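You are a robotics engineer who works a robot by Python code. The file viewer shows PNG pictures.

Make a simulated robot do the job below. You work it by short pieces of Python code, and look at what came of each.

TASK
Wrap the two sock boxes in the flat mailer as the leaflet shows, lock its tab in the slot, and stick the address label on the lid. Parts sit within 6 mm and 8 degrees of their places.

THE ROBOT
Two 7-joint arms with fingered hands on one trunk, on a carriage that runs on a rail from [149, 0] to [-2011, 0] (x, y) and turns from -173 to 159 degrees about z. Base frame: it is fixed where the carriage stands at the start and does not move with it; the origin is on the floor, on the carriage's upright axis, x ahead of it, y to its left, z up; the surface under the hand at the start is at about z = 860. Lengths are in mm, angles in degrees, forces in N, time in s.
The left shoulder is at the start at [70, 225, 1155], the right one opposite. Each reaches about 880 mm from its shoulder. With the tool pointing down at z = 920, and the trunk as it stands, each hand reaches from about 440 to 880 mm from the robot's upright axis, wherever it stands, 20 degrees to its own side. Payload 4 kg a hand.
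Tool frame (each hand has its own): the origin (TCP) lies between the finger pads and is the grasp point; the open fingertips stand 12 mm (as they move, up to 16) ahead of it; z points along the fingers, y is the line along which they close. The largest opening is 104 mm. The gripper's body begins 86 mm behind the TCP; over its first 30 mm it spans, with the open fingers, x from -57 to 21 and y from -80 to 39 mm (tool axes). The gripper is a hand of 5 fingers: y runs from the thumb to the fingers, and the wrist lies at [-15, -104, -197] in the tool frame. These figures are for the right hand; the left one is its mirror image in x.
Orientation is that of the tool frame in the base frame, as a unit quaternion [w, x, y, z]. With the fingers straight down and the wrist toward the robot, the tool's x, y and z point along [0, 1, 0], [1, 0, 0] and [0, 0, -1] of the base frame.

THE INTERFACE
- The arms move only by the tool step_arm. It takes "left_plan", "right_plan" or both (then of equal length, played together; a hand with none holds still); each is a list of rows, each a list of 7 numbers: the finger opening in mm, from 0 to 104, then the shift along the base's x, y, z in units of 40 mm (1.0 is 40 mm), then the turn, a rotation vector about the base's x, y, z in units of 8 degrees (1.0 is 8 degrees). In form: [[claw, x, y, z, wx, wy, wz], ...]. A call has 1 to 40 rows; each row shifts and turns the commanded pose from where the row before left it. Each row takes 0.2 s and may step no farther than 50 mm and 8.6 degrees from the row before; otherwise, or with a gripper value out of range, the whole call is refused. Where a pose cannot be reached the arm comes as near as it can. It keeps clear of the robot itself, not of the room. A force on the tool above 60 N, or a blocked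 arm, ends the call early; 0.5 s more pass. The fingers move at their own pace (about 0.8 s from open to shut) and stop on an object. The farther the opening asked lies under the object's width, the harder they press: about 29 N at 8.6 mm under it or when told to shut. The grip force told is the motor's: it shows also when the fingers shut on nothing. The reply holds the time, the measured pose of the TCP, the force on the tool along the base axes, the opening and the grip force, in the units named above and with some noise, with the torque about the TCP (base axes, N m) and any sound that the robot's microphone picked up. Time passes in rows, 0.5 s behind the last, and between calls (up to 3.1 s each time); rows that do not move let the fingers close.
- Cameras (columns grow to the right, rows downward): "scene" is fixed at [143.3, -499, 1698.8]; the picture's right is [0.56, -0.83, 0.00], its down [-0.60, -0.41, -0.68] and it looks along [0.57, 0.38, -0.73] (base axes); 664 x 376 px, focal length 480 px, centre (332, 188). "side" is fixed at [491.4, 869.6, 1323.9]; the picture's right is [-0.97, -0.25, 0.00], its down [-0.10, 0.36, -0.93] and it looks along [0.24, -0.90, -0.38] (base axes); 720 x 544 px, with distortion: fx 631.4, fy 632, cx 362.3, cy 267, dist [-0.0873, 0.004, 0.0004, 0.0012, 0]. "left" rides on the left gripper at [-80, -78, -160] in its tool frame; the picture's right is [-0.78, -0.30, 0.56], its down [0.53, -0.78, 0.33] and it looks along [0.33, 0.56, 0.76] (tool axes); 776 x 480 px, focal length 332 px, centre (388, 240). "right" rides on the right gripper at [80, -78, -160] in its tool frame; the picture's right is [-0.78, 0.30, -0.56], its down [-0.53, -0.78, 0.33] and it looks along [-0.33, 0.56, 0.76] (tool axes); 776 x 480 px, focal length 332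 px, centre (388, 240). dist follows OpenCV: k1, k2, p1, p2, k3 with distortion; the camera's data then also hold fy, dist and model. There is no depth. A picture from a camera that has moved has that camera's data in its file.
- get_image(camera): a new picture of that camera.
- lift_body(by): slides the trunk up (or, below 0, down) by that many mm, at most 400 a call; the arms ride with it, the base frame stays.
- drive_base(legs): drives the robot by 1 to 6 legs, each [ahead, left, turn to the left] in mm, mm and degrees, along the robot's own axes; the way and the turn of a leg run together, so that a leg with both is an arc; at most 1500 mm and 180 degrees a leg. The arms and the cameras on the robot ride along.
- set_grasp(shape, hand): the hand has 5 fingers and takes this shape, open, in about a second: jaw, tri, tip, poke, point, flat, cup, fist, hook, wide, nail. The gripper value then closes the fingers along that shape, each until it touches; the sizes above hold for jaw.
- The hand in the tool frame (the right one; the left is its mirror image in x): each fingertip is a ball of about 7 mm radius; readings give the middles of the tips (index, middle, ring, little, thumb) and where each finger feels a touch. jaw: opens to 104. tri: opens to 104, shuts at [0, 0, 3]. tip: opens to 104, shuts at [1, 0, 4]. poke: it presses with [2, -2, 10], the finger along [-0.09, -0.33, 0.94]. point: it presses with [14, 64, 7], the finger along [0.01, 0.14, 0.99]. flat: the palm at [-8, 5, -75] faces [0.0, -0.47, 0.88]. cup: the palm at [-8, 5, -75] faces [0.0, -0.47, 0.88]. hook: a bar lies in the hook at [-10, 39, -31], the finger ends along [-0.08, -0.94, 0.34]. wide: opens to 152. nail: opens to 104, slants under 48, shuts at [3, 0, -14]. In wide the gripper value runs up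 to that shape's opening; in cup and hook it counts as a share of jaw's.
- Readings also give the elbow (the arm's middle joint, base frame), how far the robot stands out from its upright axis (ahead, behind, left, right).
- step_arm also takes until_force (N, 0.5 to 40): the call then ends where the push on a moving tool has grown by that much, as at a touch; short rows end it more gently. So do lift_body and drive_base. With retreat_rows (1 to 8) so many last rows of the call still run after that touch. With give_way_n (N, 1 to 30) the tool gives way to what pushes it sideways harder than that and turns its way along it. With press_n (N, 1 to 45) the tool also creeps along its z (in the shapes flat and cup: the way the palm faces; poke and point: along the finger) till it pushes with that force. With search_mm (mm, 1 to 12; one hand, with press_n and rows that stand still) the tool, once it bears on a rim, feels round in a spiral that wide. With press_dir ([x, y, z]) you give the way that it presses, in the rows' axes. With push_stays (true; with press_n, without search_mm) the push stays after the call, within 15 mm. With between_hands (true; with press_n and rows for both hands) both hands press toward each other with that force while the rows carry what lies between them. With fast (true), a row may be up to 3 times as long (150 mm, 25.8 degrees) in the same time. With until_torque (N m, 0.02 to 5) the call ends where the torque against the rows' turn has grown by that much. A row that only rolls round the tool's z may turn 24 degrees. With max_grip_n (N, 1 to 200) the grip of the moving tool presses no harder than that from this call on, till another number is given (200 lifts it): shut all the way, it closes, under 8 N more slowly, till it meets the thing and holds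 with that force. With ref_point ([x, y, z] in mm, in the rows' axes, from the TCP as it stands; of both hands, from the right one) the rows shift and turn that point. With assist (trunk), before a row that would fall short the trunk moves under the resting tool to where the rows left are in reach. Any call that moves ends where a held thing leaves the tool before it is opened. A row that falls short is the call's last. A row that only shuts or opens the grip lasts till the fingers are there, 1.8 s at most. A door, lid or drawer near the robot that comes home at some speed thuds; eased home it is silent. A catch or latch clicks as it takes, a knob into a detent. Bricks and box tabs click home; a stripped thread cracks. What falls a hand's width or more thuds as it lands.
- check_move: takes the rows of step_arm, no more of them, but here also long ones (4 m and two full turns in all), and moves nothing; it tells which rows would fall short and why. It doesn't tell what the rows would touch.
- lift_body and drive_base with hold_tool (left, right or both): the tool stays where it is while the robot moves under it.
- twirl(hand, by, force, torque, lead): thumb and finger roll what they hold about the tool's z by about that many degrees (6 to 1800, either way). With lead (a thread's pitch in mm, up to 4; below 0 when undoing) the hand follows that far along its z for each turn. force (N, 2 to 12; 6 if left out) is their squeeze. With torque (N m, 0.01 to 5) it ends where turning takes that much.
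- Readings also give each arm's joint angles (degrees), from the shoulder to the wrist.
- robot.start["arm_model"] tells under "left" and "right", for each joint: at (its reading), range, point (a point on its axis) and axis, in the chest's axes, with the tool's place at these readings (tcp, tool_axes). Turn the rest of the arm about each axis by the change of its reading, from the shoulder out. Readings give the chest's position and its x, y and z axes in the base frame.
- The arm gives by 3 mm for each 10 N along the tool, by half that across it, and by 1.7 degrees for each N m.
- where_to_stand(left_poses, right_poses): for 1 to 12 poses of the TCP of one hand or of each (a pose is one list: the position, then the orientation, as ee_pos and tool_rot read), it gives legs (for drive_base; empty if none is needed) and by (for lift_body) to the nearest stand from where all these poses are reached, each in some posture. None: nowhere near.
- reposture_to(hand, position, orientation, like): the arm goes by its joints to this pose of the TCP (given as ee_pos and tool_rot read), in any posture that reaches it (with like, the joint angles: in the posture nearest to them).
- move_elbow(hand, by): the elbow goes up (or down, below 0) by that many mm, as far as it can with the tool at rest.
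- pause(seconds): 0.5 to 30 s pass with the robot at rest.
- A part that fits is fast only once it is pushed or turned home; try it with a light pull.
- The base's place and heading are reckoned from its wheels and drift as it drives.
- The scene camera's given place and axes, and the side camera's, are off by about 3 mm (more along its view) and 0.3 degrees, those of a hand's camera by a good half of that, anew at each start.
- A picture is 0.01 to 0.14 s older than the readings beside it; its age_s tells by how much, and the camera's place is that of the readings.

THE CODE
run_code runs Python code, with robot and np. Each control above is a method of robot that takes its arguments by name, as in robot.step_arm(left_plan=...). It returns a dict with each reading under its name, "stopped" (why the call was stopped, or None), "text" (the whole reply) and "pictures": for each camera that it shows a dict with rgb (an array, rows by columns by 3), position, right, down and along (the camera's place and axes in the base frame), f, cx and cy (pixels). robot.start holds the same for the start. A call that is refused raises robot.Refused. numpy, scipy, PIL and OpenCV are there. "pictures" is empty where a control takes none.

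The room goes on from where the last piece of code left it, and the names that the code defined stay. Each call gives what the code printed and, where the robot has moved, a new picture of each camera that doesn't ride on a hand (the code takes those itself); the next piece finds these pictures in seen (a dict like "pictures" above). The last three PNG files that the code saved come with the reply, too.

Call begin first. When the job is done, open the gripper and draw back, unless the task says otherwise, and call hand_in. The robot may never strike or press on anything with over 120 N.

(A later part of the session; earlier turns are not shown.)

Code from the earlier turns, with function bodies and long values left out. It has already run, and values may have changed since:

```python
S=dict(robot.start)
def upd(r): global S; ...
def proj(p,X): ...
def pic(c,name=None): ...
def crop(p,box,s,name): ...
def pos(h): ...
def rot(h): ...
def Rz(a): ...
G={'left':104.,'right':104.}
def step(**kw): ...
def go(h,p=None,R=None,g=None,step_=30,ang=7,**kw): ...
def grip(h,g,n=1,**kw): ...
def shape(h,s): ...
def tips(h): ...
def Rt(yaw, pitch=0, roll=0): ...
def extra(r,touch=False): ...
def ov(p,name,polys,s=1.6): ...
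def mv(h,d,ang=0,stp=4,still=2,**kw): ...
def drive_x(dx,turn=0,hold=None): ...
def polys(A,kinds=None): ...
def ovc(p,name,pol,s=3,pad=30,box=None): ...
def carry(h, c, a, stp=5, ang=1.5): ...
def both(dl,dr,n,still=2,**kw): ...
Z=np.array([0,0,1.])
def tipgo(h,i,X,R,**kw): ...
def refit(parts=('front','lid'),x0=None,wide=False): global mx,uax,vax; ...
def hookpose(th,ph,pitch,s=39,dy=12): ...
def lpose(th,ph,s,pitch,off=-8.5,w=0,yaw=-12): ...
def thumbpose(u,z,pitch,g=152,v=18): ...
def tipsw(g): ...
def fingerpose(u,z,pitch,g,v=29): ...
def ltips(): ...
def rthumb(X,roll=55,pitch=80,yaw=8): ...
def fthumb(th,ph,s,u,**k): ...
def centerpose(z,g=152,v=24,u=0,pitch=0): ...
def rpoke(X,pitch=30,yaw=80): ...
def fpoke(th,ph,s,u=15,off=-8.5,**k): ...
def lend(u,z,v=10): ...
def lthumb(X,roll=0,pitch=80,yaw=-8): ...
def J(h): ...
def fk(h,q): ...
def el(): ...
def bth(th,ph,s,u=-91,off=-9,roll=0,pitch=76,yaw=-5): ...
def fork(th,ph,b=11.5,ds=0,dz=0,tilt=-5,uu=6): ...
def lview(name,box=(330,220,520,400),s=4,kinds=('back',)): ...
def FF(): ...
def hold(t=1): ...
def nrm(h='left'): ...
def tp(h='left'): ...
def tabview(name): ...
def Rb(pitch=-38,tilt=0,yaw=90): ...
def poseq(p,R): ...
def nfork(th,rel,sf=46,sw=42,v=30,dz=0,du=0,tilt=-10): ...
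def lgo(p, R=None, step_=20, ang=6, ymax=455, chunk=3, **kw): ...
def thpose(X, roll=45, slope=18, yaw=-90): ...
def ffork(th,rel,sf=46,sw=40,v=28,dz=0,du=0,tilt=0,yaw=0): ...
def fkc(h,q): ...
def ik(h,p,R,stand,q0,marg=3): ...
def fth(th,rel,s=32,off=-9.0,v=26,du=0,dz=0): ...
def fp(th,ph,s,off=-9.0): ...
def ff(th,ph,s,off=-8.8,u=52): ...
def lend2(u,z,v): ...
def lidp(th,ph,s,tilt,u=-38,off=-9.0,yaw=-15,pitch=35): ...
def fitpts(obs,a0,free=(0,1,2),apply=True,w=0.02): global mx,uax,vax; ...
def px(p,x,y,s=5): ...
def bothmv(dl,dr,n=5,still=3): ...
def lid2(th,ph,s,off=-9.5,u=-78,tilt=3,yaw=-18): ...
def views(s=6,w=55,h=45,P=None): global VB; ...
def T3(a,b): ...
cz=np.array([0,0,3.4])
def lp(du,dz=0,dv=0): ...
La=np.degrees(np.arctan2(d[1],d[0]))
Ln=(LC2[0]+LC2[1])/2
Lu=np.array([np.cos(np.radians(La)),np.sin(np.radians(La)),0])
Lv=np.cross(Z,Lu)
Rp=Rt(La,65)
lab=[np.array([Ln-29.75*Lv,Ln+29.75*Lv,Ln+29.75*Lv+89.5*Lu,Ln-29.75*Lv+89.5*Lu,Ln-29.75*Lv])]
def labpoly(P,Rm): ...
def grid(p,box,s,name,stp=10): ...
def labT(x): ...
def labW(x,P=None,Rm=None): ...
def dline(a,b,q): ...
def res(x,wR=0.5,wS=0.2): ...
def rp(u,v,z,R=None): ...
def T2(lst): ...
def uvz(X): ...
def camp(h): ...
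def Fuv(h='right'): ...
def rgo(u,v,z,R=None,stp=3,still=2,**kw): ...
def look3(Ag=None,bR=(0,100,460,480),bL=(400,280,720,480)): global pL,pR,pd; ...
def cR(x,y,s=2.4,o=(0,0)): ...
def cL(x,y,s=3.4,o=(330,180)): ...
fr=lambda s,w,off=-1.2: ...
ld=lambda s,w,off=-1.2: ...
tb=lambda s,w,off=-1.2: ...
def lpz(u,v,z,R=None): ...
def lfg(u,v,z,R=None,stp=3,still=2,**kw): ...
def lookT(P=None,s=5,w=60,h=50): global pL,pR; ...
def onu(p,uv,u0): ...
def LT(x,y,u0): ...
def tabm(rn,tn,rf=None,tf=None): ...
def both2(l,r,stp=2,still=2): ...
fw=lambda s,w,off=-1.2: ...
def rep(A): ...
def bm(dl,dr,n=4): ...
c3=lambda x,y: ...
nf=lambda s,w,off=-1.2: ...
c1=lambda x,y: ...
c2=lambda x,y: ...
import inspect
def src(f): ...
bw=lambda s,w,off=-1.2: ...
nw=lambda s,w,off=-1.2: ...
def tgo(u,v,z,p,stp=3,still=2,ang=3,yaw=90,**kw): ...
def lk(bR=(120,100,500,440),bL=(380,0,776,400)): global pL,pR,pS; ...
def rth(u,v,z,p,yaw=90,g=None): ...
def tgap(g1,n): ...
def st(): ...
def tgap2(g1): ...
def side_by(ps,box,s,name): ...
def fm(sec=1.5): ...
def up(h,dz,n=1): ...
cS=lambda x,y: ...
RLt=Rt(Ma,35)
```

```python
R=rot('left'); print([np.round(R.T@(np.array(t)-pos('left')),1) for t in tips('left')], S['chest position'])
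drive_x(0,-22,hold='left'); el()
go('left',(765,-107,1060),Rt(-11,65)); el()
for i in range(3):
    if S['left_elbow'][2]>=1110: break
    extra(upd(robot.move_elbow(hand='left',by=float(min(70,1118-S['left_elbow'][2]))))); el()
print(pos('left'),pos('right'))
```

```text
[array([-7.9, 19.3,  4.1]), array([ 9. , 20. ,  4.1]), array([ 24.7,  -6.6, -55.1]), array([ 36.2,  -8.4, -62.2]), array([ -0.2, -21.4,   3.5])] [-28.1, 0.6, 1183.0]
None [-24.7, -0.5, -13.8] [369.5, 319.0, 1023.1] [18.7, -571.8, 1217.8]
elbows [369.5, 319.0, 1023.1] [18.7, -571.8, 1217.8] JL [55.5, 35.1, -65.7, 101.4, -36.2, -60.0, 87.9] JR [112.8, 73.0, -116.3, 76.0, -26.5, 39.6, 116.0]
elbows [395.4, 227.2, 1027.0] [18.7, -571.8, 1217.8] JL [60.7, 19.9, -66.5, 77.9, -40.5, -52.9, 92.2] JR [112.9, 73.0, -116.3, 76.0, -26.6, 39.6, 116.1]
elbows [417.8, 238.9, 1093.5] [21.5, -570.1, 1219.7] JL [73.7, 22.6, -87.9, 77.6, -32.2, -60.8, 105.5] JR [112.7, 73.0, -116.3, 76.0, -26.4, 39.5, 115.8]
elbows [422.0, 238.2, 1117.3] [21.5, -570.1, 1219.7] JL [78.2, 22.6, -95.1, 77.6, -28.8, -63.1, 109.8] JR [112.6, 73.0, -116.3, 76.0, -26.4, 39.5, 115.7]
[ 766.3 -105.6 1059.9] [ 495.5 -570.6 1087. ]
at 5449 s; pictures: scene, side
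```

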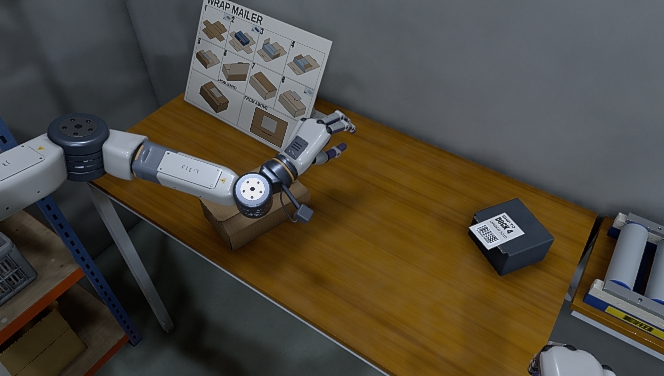

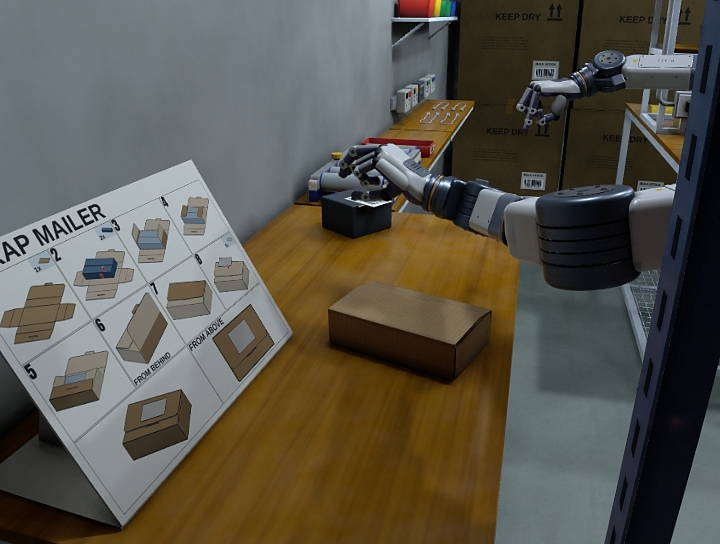

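```python
drive_x(0,-22); drive_x(100); el()
print(pos('left'),pos('right'),S['robot x, y, heading'])
print(lp(-30,2),lp(13,-0.5)[0])
pL=pic('left','L'); pC=pic('scene'); crop(pC,(430,170,600,300),7,'C')
```

```text
None [-28.7, 2.8, -35.5] [478.8, 52.6, 1116.8] [-196.4, -552.2, 1218.4]
None [71.9, -0.6, -35.5] [579.6, 53.7, 1113.9] [-97.6, -548.8, 1218.7]
elbows [579.6, 53.7, 1113.9] [-97.6, -548.8, 1218.7] JL [78.2, 22.6, -95.0, 77.6, -28.8, -63.0, 109.7] JR [112.6, 73.0, -116.3, 76.0, -26.4, 39.5, 115.7]
[ 766.7 -395.2 1061.8] [ 344.3 -726.1 1089.2] [71.9, -0.6, -35.5]
(array([ 752.1, -392.4,  940.9]), array([[ 0.5,  0.4,  0.8],
       [ 0.8, -0.2, -0.5],
       [ 0. ,  0.9, -0.4]])) [ 788.1 -415.9  938.4]
at 5453 s; pictures: scene, side, L.png, C.png
```

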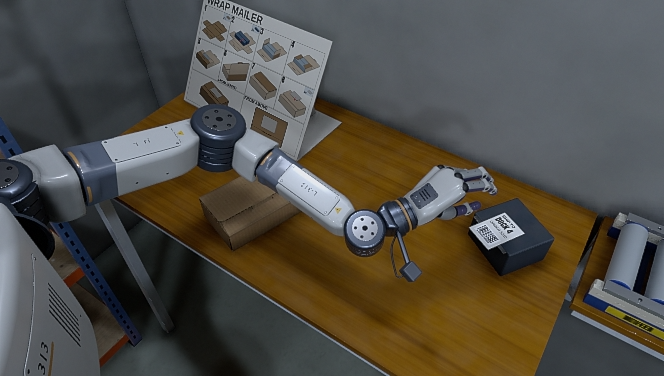

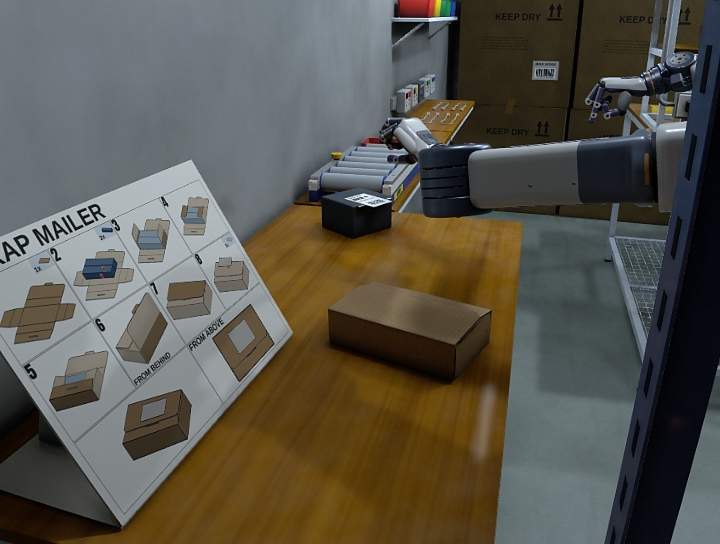

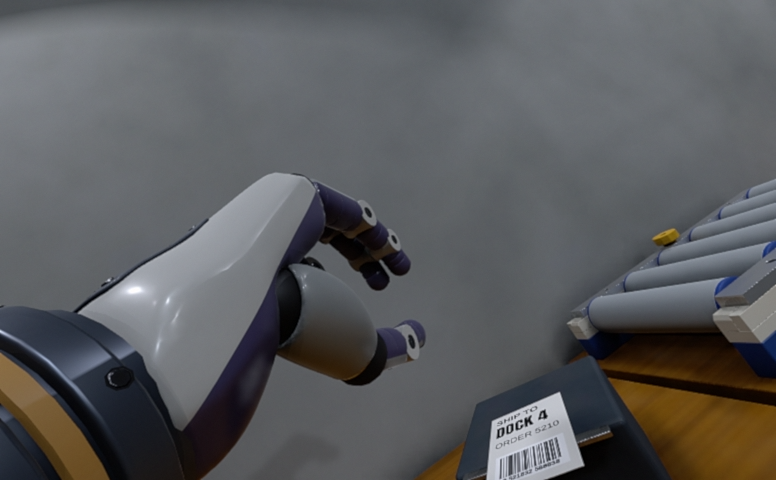

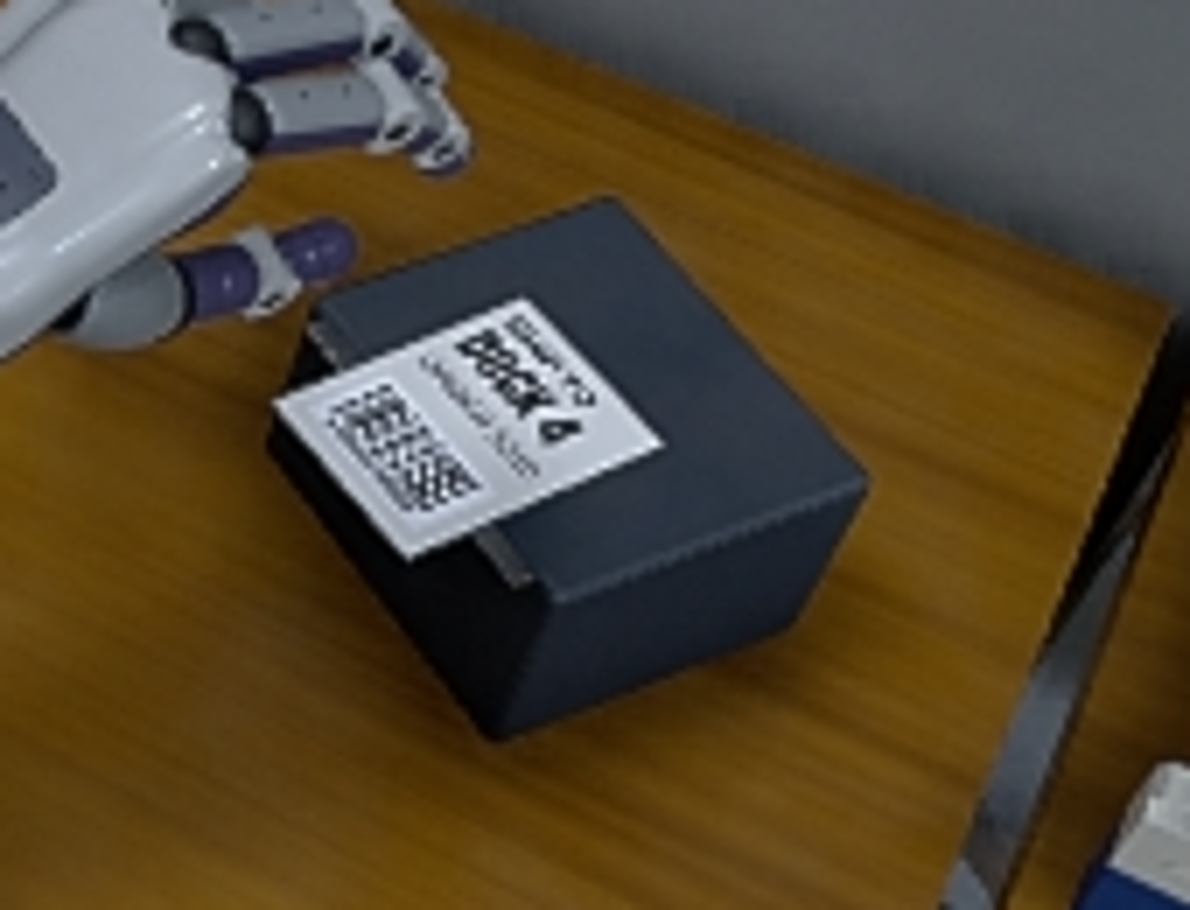

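```python
go('left',*lp(-40,70),step_=15); el()
pL0=pic('left')
go('left',*lp(-36,30),step_=12); el()
if S['left_elbow'][2]<1060: extra(upd(robot.move_elbow(hand='left',by=40))); el()
go('left',*lp(-30,2),step_=10); el()
pL=pic('left')
ov(pL0,'L0',lab,1.6); grid(pL,(360,200,620,440),5,'L',10)
print([proj(pL,c) for c in lab[0][:4]])
pS=pic('side','S')
```

```text
pos err [ 3.6  0.3 -2.7]
elbows [572.0, 55.5, 1085.1] [-99.9, -549.3, 1220.6] JL [72.7, 22.1, -96.7, 78.5, -34.4, -67.0, 113.0] JR [112.3, 73.0, -116.2, 76.0, -26.1, 39.3, 115.4]
elbows [560.1, 46.7, 1070.8] [-96.9, -550.6, 1218.4] JL [70.5, 20.2, -98.7, 74.5, -36.7, -67.3, 117.3] JR [112.8, 73.0, -116.3, 76.0, -26.6, 39.6, 116.0]
elbows [553.9, 38.3, 1055.5] [-96.9, -550.6, 1218.4] JL [67.9, 17.9, -99.2, 68.1, -40.4, -65.1, 121.4] JR [112.8, 73.0, -116.3, 76.0, -26.6, 39.6, 116.0]
[array([[451.7, 274.9]]), array([[379.6, 317.9]]), array([[417.2, 295.1]]), array([[471.4, 262.7]])]
at 5456 s; pictures: scene, side, L0.png, L.png, S.png
```

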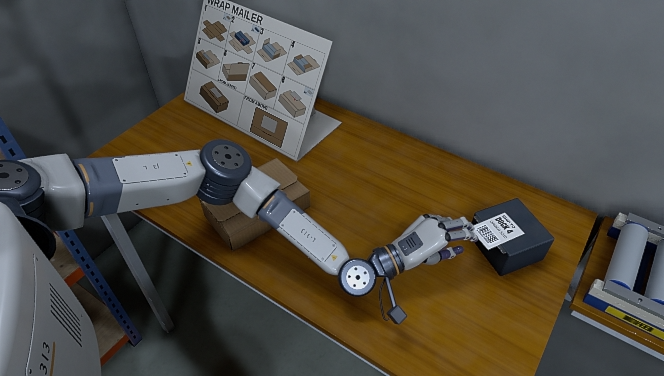

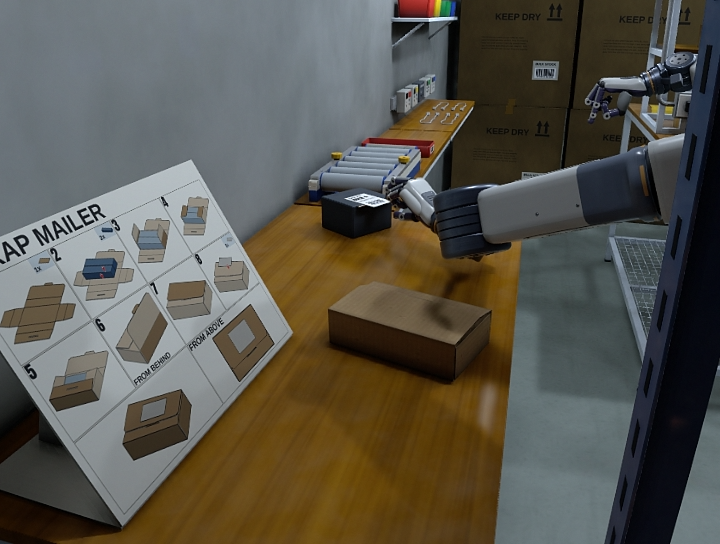

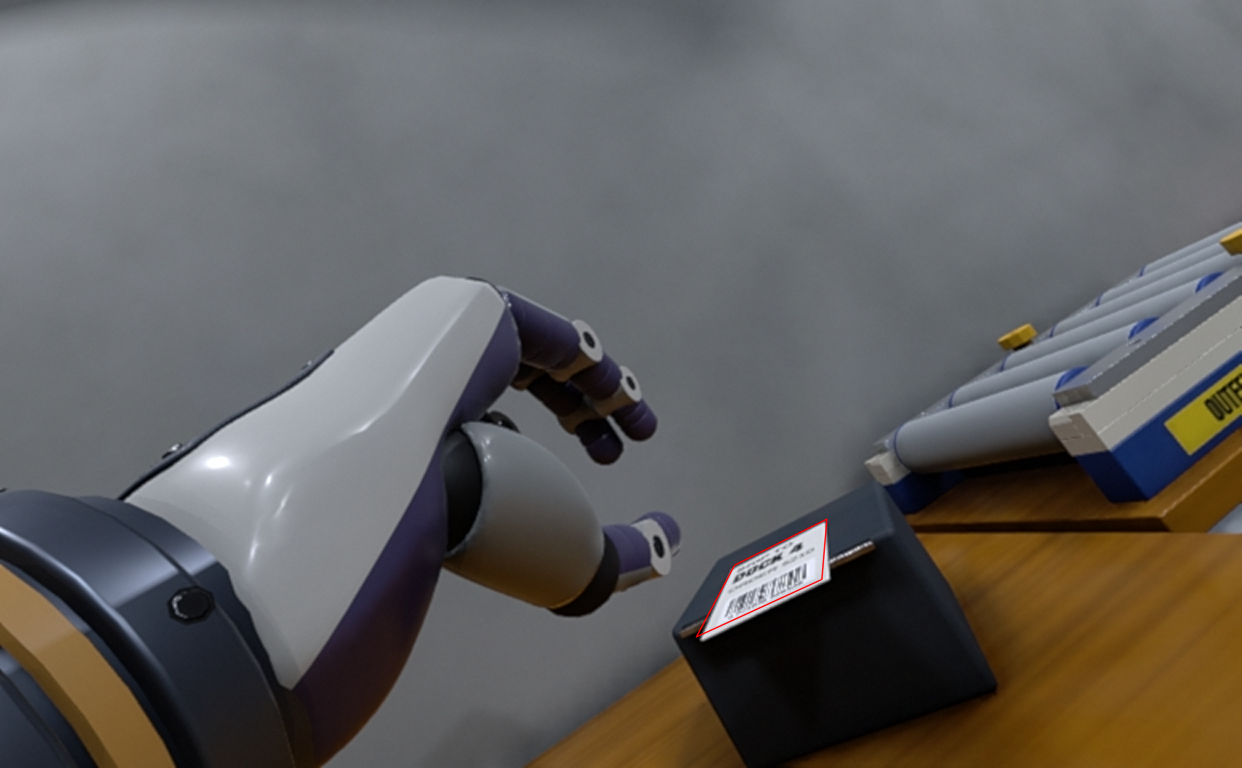

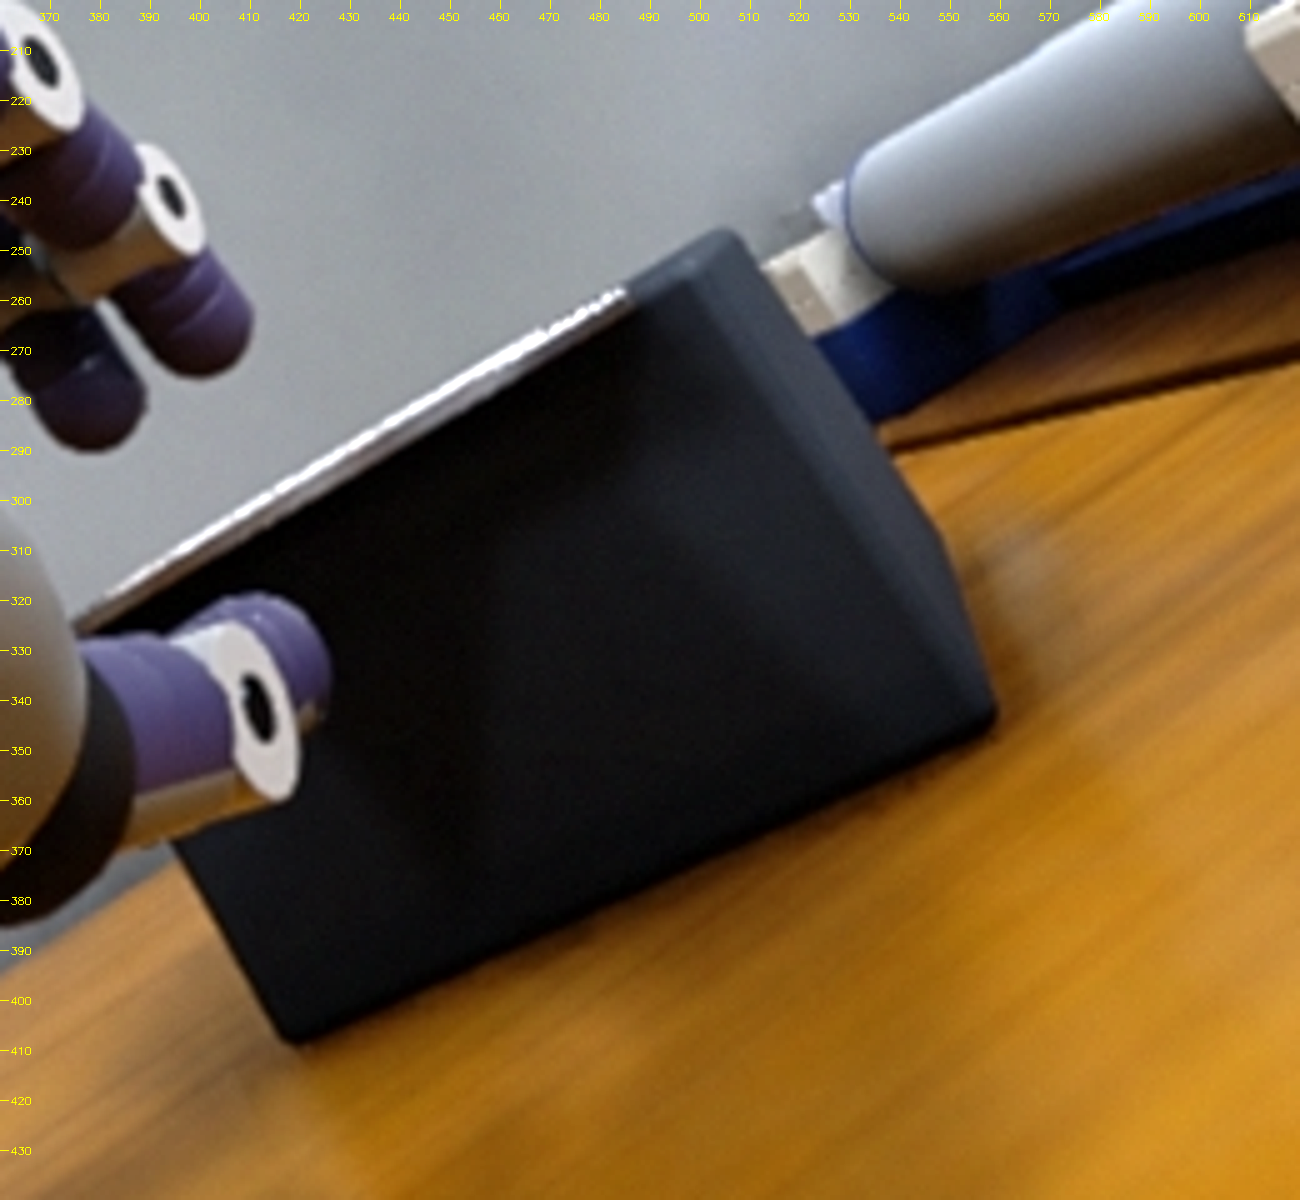

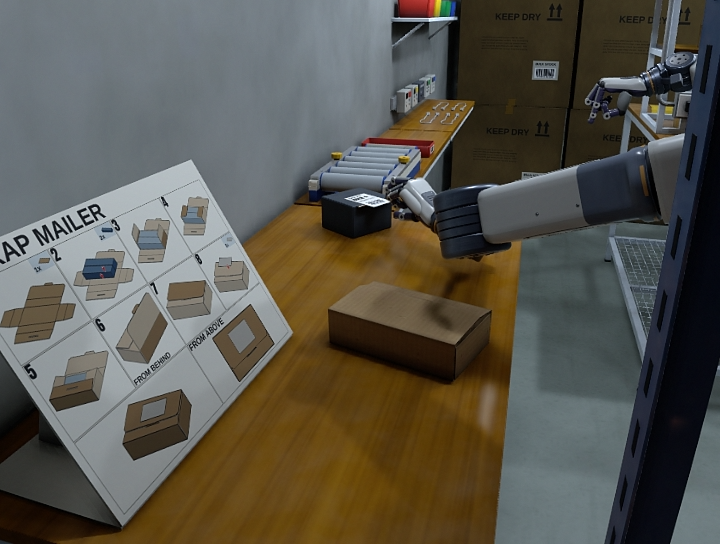

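```python
grid(pL0,(420,310,540,415),10,'L0',5)
print([proj(pL0,c) for c in lab[0][:4]])
```

```text
[array([[513.7, 362.1]]), array([[435.3, 398.1]]), array([[459.2, 353.2]]), array([[516.8, 324.5]])]
at 5456 s; pictures: L0.png
```

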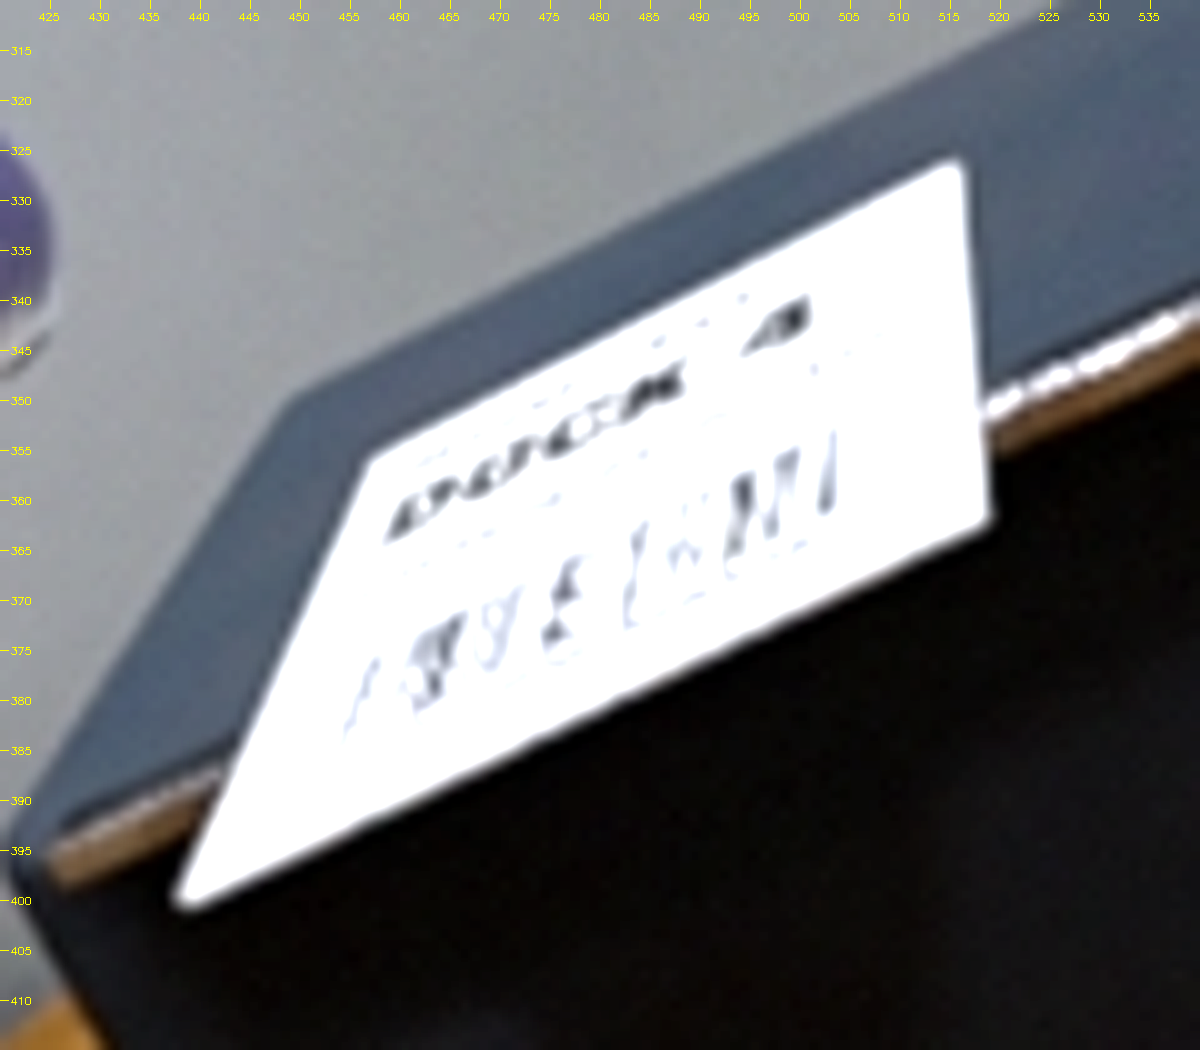

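```python
from scipy.optimize import least_squares
uvs=np.array([(518.7,362.3),(437.6,400.8),(457,356.2),(516,326)])
def lc(y):
    c=Ln+Lu*y[0]+Lv*y[1]+Z*y[3]; a=np.radians(La+y[2]); eu=np.array([np.cos(a),np.sin(a),0]); ev=np.array([-np.sin(a),np.cos(a),0])
    return np.array([c-ev*29.8,c+ev*29.8,c+ev*29.8+eu*89.6,c-ev*29.8+eu*89.6])
r=least_squares(lambda y: np.r_[(np.array([np.ravel(proj(pL0,c)) for c in lc(y)])-uvs).ravel(),y[3]*0.7,y[0]*0.2],[0,0,0,0])
print(r.x,r.fun)
dv=r.x[1]+0.6; 
Rp2=Rz(2)@Rp
p,_=lp(-12,1,dv); go('left',p,Rp2,step_=4)
p,_=lp(13+min(0,r.x[0]),-0.5,dv); go('left',p,Rp2,step_=3)
print(Fuv('left'),pos('left'),p); el()
pL=pic('left'); crop(pL,(340,200,620,440),4.5,'L'); pC=pic('scene'); crop(pC,(430,170,600,300),7,'C'); pS=pic('side'); crop(pS,(310,160,450,250),8,'S')
```

```text
[-3.9 -3.2  2.8 -0.4] [-0.1 -0.2 -0.1 -0.2  0.3  0.  -0.1  0.3 -0.3 -0.8]
[-0.  -0.4 -0.1] [ 782.6 -417.   939. ] [ 783.5 -415.9  938.4]
elbows [541.3, -0.3, 1054.8] [-95.8, -547.1, 1217.4] JL [68.3, 11.2, -99.1, 54.2, -39.8, -61.0, 124.7] JR [112.6, 73.0, -116.3, 76.0, -26.4, 39.5, 115.8]
at 5459 s; pictures: scene, side, L.png, C.png, S.png
```

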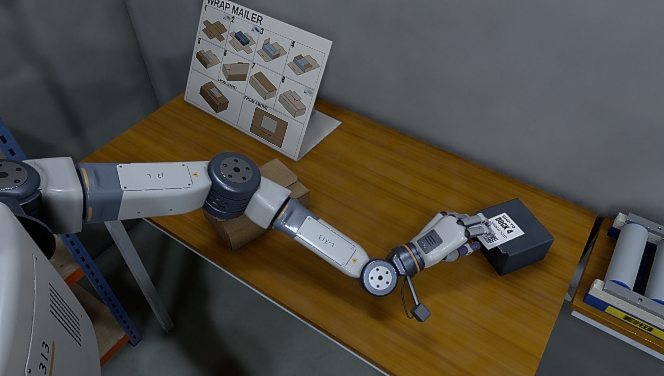

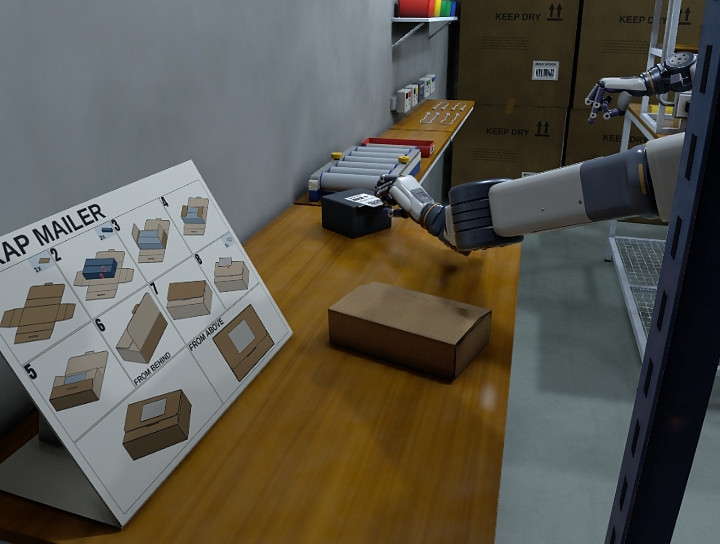

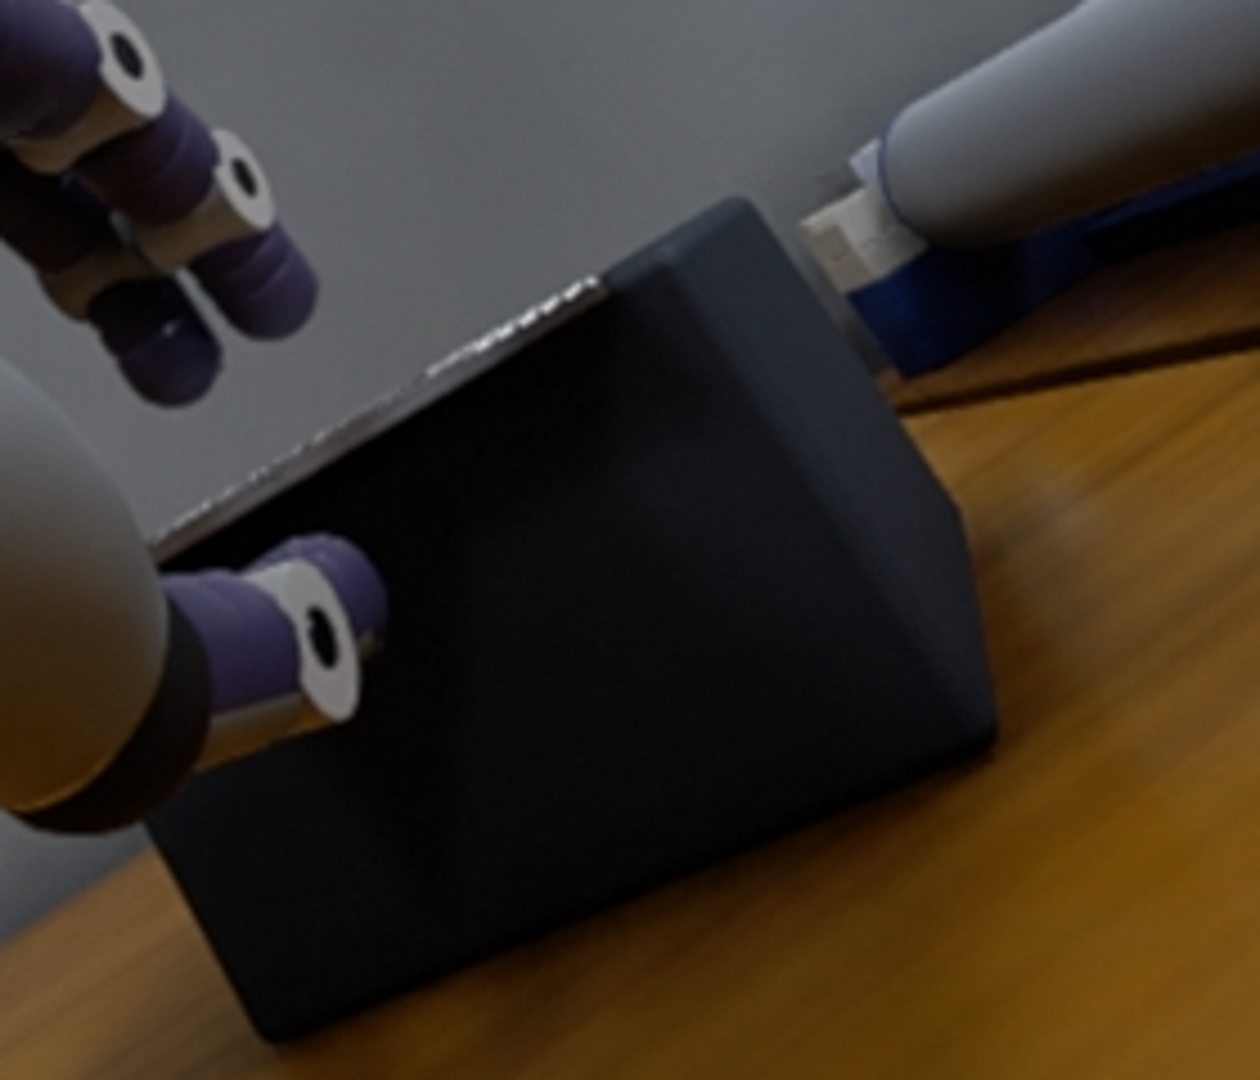

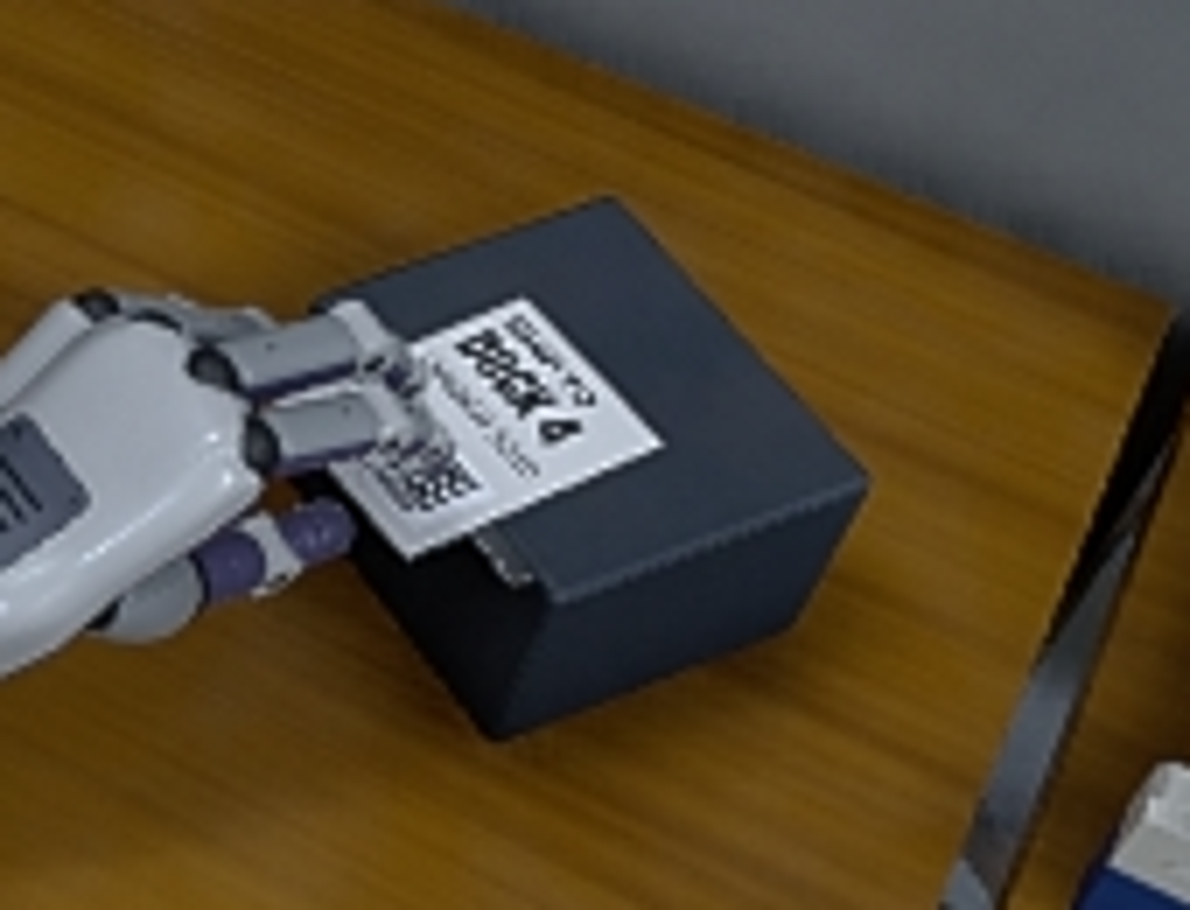

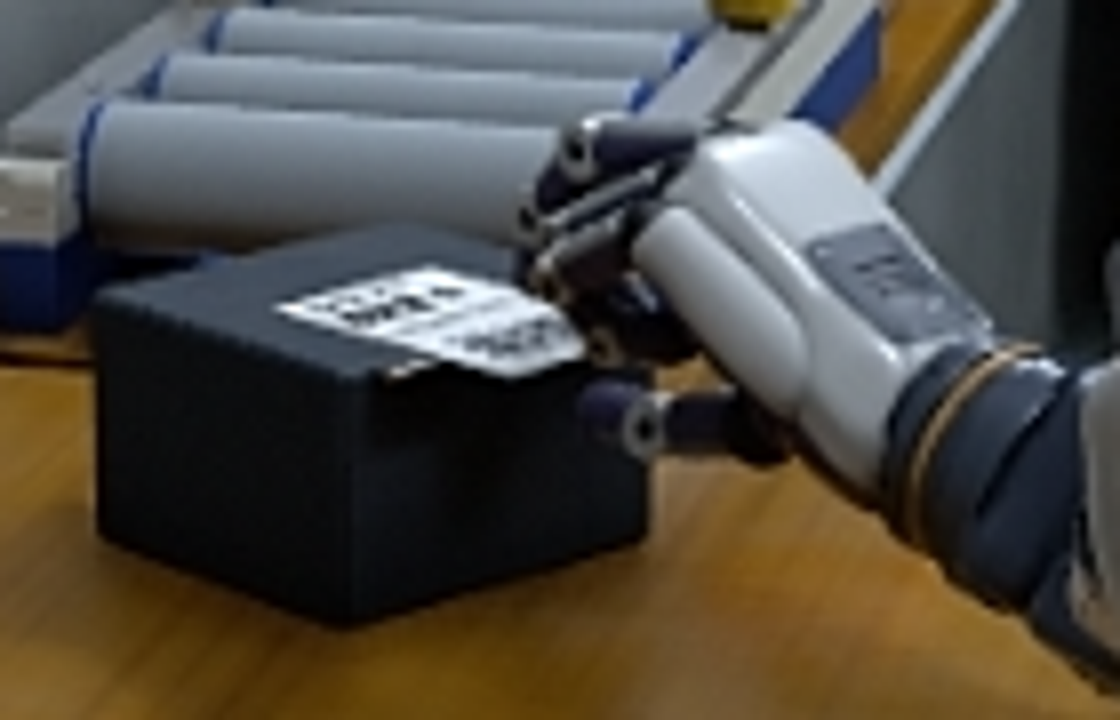

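```python
p,_=lp(11.5,-0.5,dv); go('left',p,Rp2,step_=3)
r=step(left_plan=[[g,0,0,0,0,0,0] for g in (20,14,8,0,0,0,0,0)],max_grip_n=12); G['left']=0.
print(S.get('left_finger_gap'),[ (k,S[k]) for k in S if k.startswith('left_finger') or k.startswith('left_grip')],S.get('left_touch'),Fuv('left'))
mv('left',(0,0,12),stp=3)
pL=pic('left'); crop(pL,(340,200,620,440),4.5,'L0')
mv('left',(0,0,50),stp=5)
print([ (k,S[k]) for k in S if k.startswith('left_finger_') or k.startswith('left_grip')],S.get('left_touch'),Fuv('left'))
pL=pic('left'); crop(pL,(340,200,620,440),4.5,'L'); pC=pic('scene'); crop(pC,(430,170,600,300),7,'C'); pS=pic('side'); crop(pS,(310,140,450,250),8,'S')
```

```text
4.1 [('left_finger_gap', 4.1), ('left_finger_force', 11.9), ('left_fingertips', [[-7.5, 6.9, 3.1], [9.6, 6.4, 2.6], [24.7, -7.3, -61.2], [36.1, -7.1, -66.3], [-1.0, -5.0, 1.9]])] [[-8.5, 2.9, 5.1], [6.6, 4.0, 8.2], None, None, [-0.9, -1.0, -2.4]] [ 0.  -0.1  0. ]
[ 784.3 -416.3  950.2] [0.06, -0.37, 0.35] [0.02, -0.02, -0.02]
[ 784.9 -416.2 1000.8] [-0.42, -0.05, 0.11] [0.01, 0.05, -0.03]
[('left_finger_gap', 3.1), ('left_finger_force', 12.1)] [[-8.4, 2.0, 3.5], [7.6, 0.7, 2.3], None, None, [-0.5, 0.7, 2.6]] [-0.4 -0.2  0.1]
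at 5467 s; pictures: scene, side, L.png, C.png, S.png
```

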